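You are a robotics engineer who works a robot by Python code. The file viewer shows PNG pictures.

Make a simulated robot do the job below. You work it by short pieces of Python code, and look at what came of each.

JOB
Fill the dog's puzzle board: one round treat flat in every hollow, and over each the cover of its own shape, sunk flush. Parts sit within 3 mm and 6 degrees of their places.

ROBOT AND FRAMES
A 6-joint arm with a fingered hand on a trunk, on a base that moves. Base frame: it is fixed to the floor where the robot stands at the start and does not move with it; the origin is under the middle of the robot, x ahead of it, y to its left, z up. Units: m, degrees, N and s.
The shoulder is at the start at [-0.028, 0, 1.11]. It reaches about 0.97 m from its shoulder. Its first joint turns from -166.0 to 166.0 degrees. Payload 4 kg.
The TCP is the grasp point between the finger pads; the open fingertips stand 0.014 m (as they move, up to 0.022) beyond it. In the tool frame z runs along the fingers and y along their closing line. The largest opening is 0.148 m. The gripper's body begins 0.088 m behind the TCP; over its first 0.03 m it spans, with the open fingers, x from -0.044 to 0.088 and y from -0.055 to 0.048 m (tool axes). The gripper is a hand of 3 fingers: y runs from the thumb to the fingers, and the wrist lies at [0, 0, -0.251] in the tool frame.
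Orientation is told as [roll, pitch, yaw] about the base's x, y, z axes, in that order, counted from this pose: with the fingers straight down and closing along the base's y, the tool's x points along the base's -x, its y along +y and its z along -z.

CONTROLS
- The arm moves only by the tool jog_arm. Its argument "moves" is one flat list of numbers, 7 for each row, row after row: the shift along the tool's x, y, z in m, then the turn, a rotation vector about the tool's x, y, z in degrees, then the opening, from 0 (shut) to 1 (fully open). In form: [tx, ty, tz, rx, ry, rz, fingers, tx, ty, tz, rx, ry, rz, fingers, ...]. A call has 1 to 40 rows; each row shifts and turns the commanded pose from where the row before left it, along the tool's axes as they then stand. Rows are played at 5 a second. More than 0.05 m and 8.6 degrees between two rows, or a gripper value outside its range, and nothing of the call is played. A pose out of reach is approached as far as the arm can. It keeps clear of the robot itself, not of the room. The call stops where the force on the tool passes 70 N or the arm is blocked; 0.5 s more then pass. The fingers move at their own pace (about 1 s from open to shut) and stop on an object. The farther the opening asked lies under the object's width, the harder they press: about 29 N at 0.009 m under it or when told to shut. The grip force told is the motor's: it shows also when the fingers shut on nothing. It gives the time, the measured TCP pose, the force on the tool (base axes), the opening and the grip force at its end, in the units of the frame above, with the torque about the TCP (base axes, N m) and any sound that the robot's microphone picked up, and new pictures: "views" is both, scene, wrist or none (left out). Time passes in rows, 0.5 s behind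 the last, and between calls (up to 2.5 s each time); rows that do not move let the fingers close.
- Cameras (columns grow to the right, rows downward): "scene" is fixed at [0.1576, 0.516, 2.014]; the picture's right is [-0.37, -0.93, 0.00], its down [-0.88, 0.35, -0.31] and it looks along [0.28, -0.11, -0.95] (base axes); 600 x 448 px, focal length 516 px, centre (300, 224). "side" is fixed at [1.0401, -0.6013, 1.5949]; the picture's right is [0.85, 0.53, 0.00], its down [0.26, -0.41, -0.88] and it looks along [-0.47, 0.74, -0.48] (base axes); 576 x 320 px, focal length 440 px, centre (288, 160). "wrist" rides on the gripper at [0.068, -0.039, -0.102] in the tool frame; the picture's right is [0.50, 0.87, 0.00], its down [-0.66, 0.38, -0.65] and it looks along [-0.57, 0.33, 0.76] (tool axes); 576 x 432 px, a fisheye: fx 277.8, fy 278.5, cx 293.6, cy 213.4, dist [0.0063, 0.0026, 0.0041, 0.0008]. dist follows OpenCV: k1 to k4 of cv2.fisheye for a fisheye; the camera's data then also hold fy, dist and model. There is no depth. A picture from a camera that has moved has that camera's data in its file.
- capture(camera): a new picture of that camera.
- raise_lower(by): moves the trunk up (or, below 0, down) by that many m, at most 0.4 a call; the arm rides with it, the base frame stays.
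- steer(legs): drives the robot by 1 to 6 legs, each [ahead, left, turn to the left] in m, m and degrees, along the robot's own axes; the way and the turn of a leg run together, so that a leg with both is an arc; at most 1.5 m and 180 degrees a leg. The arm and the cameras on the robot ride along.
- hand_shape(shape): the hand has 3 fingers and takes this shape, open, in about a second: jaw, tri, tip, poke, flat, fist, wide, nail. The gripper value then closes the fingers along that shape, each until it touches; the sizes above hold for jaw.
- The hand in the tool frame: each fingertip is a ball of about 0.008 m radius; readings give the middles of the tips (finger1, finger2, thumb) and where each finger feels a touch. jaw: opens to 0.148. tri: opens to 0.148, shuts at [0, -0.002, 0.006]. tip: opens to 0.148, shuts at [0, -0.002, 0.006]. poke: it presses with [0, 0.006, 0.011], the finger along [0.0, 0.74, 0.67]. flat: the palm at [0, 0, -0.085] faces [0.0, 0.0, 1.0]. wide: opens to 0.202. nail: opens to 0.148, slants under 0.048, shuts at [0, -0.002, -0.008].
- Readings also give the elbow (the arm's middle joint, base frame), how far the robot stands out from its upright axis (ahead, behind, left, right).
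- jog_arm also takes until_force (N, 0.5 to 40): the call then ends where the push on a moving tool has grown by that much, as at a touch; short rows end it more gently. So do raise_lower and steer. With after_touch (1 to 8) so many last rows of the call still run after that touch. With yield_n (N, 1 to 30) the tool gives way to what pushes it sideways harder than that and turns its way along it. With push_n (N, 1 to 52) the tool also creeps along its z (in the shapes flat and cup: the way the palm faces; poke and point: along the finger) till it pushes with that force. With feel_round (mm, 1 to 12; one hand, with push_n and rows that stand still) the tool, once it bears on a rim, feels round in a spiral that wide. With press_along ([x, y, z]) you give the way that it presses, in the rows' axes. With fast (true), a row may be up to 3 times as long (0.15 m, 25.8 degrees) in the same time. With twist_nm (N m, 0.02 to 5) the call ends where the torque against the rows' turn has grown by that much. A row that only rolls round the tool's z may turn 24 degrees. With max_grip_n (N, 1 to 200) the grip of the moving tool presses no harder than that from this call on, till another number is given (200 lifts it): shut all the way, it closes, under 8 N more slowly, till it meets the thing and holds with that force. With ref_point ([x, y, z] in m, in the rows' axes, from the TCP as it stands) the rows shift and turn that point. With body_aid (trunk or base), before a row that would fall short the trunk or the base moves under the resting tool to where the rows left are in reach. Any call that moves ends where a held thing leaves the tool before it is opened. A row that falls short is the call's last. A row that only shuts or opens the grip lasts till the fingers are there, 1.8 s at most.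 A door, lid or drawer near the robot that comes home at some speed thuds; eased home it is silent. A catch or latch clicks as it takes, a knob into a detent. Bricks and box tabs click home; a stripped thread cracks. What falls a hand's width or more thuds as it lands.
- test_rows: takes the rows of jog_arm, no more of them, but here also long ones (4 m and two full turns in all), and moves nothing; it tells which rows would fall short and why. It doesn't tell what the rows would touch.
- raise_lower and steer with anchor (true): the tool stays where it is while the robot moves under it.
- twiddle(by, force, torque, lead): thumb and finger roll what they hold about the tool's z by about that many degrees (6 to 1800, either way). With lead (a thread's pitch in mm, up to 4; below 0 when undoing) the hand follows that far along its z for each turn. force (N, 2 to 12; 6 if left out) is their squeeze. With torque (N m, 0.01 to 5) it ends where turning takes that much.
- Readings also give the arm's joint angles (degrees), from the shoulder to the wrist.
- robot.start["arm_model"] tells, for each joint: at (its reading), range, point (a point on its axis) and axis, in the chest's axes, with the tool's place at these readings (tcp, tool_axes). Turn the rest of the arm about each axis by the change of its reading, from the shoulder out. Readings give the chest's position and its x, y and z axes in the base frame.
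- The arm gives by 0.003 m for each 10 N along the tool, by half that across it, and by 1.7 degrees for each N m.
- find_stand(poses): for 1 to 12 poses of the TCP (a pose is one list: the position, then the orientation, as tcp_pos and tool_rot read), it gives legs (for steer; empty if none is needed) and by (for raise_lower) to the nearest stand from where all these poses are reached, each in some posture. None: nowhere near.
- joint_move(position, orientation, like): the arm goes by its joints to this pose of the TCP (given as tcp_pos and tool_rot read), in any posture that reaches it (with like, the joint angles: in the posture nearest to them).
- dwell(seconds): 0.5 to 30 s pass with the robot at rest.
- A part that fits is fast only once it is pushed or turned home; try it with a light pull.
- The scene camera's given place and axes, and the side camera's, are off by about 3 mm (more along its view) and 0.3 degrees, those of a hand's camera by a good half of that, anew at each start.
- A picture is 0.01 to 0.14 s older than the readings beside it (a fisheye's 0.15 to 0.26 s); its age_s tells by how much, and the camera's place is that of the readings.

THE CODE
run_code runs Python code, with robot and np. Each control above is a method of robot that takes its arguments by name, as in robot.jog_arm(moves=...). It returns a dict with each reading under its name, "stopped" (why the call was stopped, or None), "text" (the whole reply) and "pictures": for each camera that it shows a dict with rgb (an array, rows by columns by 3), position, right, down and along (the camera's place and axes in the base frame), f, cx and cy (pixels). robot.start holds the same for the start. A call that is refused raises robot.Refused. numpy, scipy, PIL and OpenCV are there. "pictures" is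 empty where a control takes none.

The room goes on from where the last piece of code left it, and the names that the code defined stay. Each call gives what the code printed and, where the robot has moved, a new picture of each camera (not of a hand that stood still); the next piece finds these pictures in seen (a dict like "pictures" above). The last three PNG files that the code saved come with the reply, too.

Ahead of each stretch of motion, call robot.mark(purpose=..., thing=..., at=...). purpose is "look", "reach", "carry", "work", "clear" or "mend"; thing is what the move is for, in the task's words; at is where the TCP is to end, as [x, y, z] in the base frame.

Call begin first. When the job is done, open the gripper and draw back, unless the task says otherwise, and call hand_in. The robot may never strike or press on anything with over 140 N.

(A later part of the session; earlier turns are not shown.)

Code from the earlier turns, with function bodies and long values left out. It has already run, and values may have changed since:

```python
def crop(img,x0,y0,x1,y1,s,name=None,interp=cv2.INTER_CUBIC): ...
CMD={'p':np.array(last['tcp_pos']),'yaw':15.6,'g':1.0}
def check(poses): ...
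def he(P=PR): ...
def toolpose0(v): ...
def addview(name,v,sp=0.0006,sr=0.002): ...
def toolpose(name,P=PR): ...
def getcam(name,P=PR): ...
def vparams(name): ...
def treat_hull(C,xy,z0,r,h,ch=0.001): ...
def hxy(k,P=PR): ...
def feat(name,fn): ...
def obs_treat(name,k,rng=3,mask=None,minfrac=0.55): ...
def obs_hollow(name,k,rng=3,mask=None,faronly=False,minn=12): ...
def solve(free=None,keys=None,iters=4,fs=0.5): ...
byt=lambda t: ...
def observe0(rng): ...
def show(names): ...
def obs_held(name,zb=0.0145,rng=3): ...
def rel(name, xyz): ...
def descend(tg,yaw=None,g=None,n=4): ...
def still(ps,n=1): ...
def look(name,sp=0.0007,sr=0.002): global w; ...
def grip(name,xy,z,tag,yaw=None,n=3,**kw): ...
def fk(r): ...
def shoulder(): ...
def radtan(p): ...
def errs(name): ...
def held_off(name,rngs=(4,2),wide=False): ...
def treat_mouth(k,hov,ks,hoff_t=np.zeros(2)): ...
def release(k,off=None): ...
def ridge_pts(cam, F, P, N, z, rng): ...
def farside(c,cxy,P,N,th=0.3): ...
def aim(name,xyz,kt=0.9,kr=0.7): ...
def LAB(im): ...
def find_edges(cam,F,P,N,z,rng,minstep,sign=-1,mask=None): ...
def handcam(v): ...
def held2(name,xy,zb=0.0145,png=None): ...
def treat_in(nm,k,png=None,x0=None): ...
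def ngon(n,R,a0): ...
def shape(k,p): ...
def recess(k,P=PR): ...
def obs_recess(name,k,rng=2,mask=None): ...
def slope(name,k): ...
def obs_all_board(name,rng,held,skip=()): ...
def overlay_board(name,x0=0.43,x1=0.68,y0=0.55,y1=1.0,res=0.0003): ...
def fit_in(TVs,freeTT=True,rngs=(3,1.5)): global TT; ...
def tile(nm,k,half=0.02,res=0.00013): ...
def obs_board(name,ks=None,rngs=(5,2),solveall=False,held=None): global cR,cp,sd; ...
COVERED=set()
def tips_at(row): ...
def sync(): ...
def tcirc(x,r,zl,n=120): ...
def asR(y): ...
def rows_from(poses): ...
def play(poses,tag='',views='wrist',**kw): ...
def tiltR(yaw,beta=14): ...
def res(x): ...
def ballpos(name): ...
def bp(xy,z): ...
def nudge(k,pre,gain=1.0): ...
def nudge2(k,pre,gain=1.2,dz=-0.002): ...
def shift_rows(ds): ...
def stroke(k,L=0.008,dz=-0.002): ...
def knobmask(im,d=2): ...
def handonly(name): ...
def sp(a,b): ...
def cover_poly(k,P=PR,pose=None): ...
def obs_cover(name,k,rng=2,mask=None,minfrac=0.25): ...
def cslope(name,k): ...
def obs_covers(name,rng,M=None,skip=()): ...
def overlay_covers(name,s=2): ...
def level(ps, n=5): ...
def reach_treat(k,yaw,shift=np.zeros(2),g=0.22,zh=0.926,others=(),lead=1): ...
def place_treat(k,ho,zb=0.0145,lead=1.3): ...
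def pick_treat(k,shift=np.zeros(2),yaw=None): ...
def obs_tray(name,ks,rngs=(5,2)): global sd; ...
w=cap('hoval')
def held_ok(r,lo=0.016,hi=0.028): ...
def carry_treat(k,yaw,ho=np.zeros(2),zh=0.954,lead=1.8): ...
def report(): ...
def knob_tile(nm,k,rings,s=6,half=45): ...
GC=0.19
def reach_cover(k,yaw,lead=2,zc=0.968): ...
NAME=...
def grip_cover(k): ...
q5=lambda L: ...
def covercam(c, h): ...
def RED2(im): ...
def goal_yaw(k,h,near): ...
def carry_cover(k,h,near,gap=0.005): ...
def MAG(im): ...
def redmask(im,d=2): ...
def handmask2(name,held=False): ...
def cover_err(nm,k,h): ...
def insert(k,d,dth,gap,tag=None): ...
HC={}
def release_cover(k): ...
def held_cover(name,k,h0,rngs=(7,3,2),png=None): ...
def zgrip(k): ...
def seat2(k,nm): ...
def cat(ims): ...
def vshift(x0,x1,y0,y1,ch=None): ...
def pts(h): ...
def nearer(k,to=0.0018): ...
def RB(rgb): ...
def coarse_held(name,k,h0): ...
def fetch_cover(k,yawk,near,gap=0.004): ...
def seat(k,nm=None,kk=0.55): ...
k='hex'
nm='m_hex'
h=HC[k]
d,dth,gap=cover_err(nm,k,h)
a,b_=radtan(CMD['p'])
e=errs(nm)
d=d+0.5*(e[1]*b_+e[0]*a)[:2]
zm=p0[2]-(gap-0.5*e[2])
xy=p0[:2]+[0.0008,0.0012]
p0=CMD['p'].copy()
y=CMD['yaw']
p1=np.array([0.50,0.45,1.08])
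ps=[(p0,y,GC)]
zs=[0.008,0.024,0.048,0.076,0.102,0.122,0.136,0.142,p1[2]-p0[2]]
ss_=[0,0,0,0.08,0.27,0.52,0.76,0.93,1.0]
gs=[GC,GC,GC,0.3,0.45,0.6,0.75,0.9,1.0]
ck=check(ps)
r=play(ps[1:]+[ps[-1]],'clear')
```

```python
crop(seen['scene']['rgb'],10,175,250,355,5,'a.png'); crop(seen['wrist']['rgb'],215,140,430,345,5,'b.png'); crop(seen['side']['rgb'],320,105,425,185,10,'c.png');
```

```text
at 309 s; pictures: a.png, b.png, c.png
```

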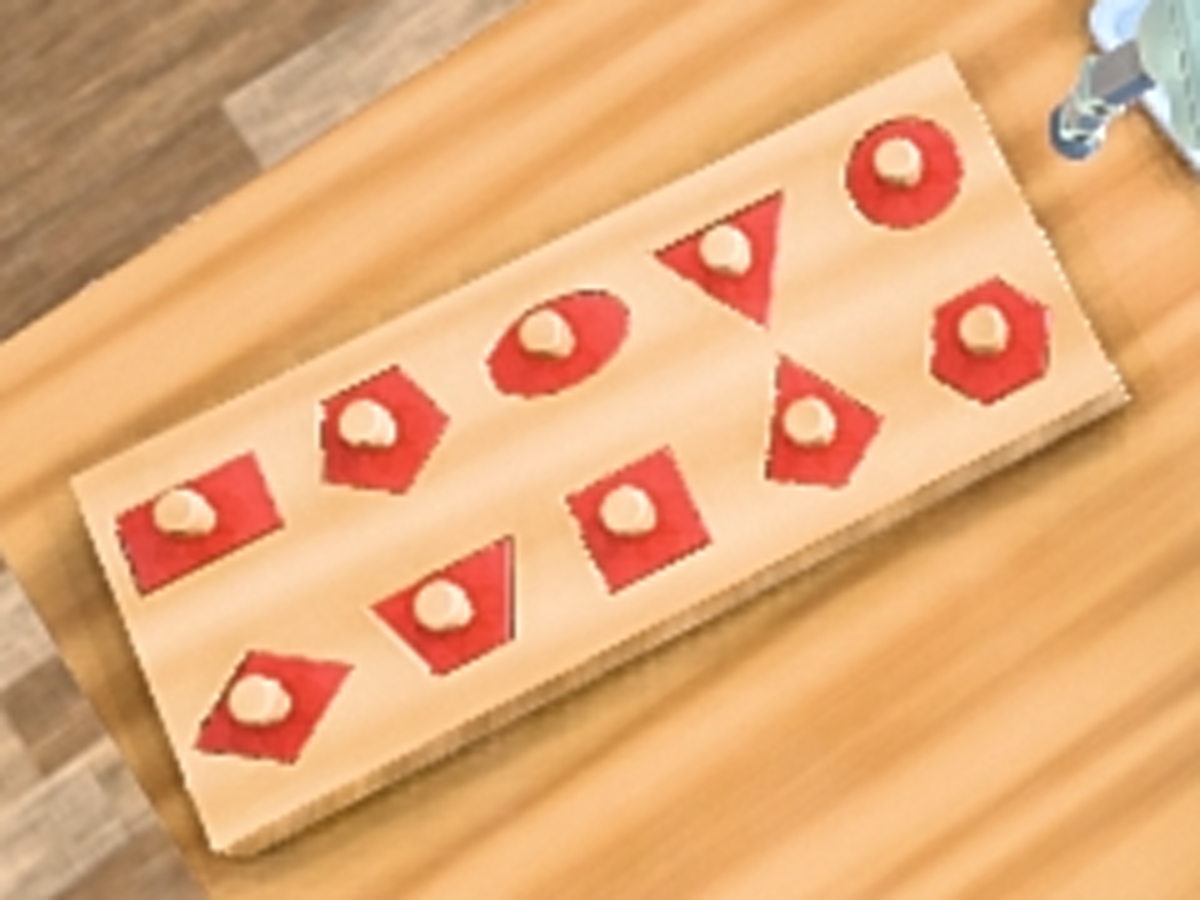

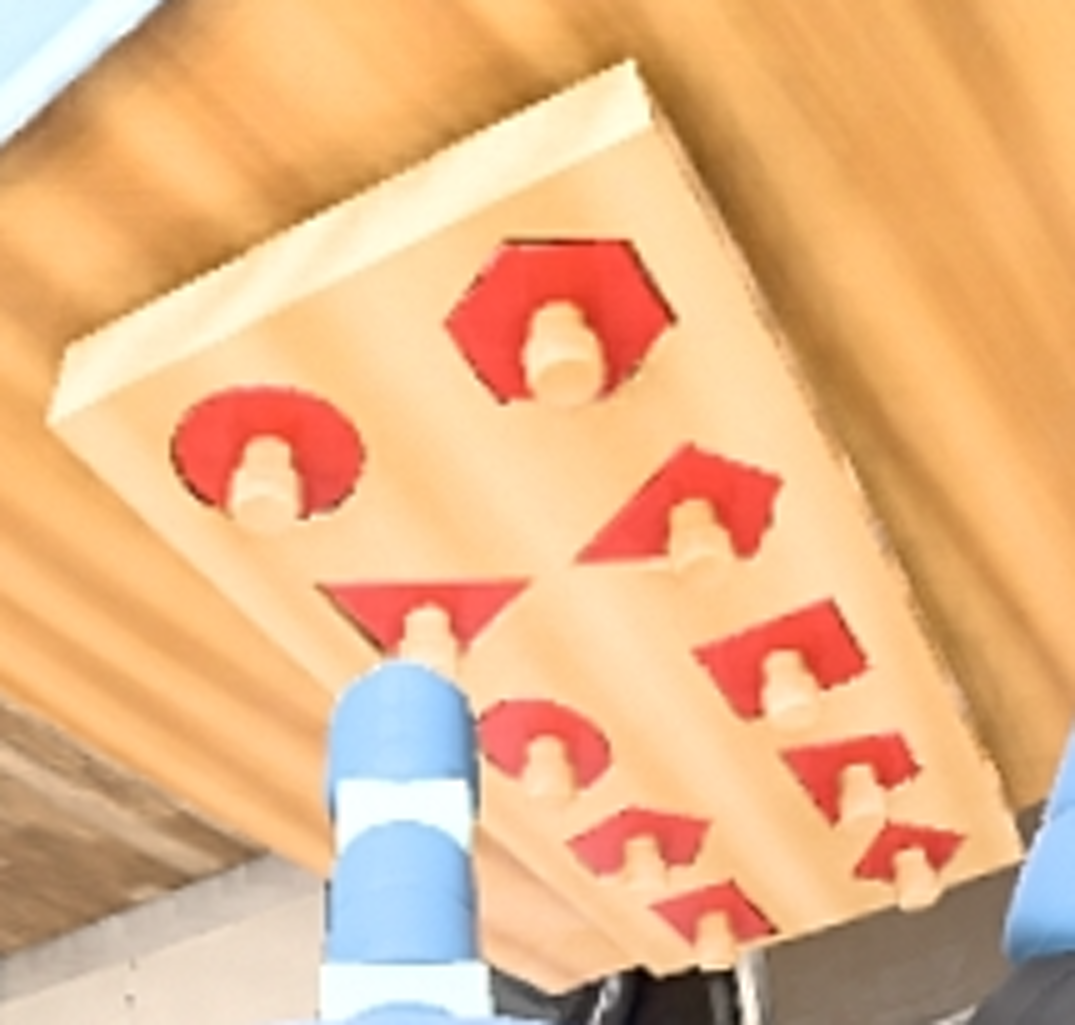

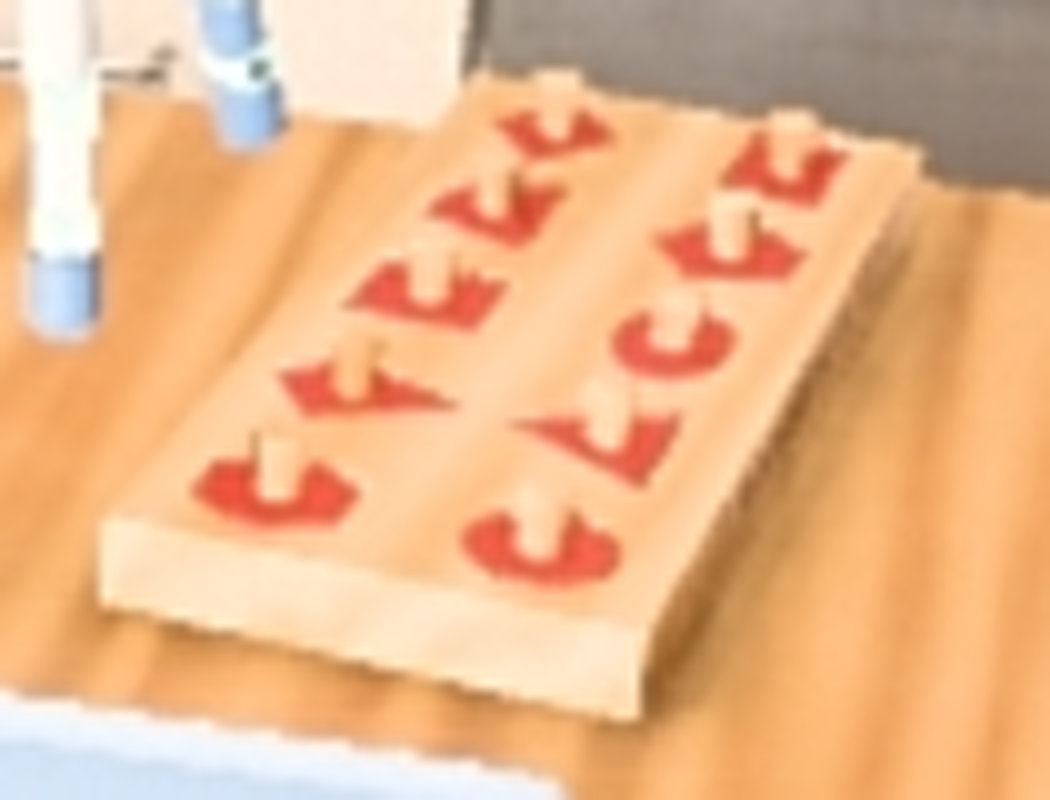

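Request:
hand_in()

```text
Handed in.
```

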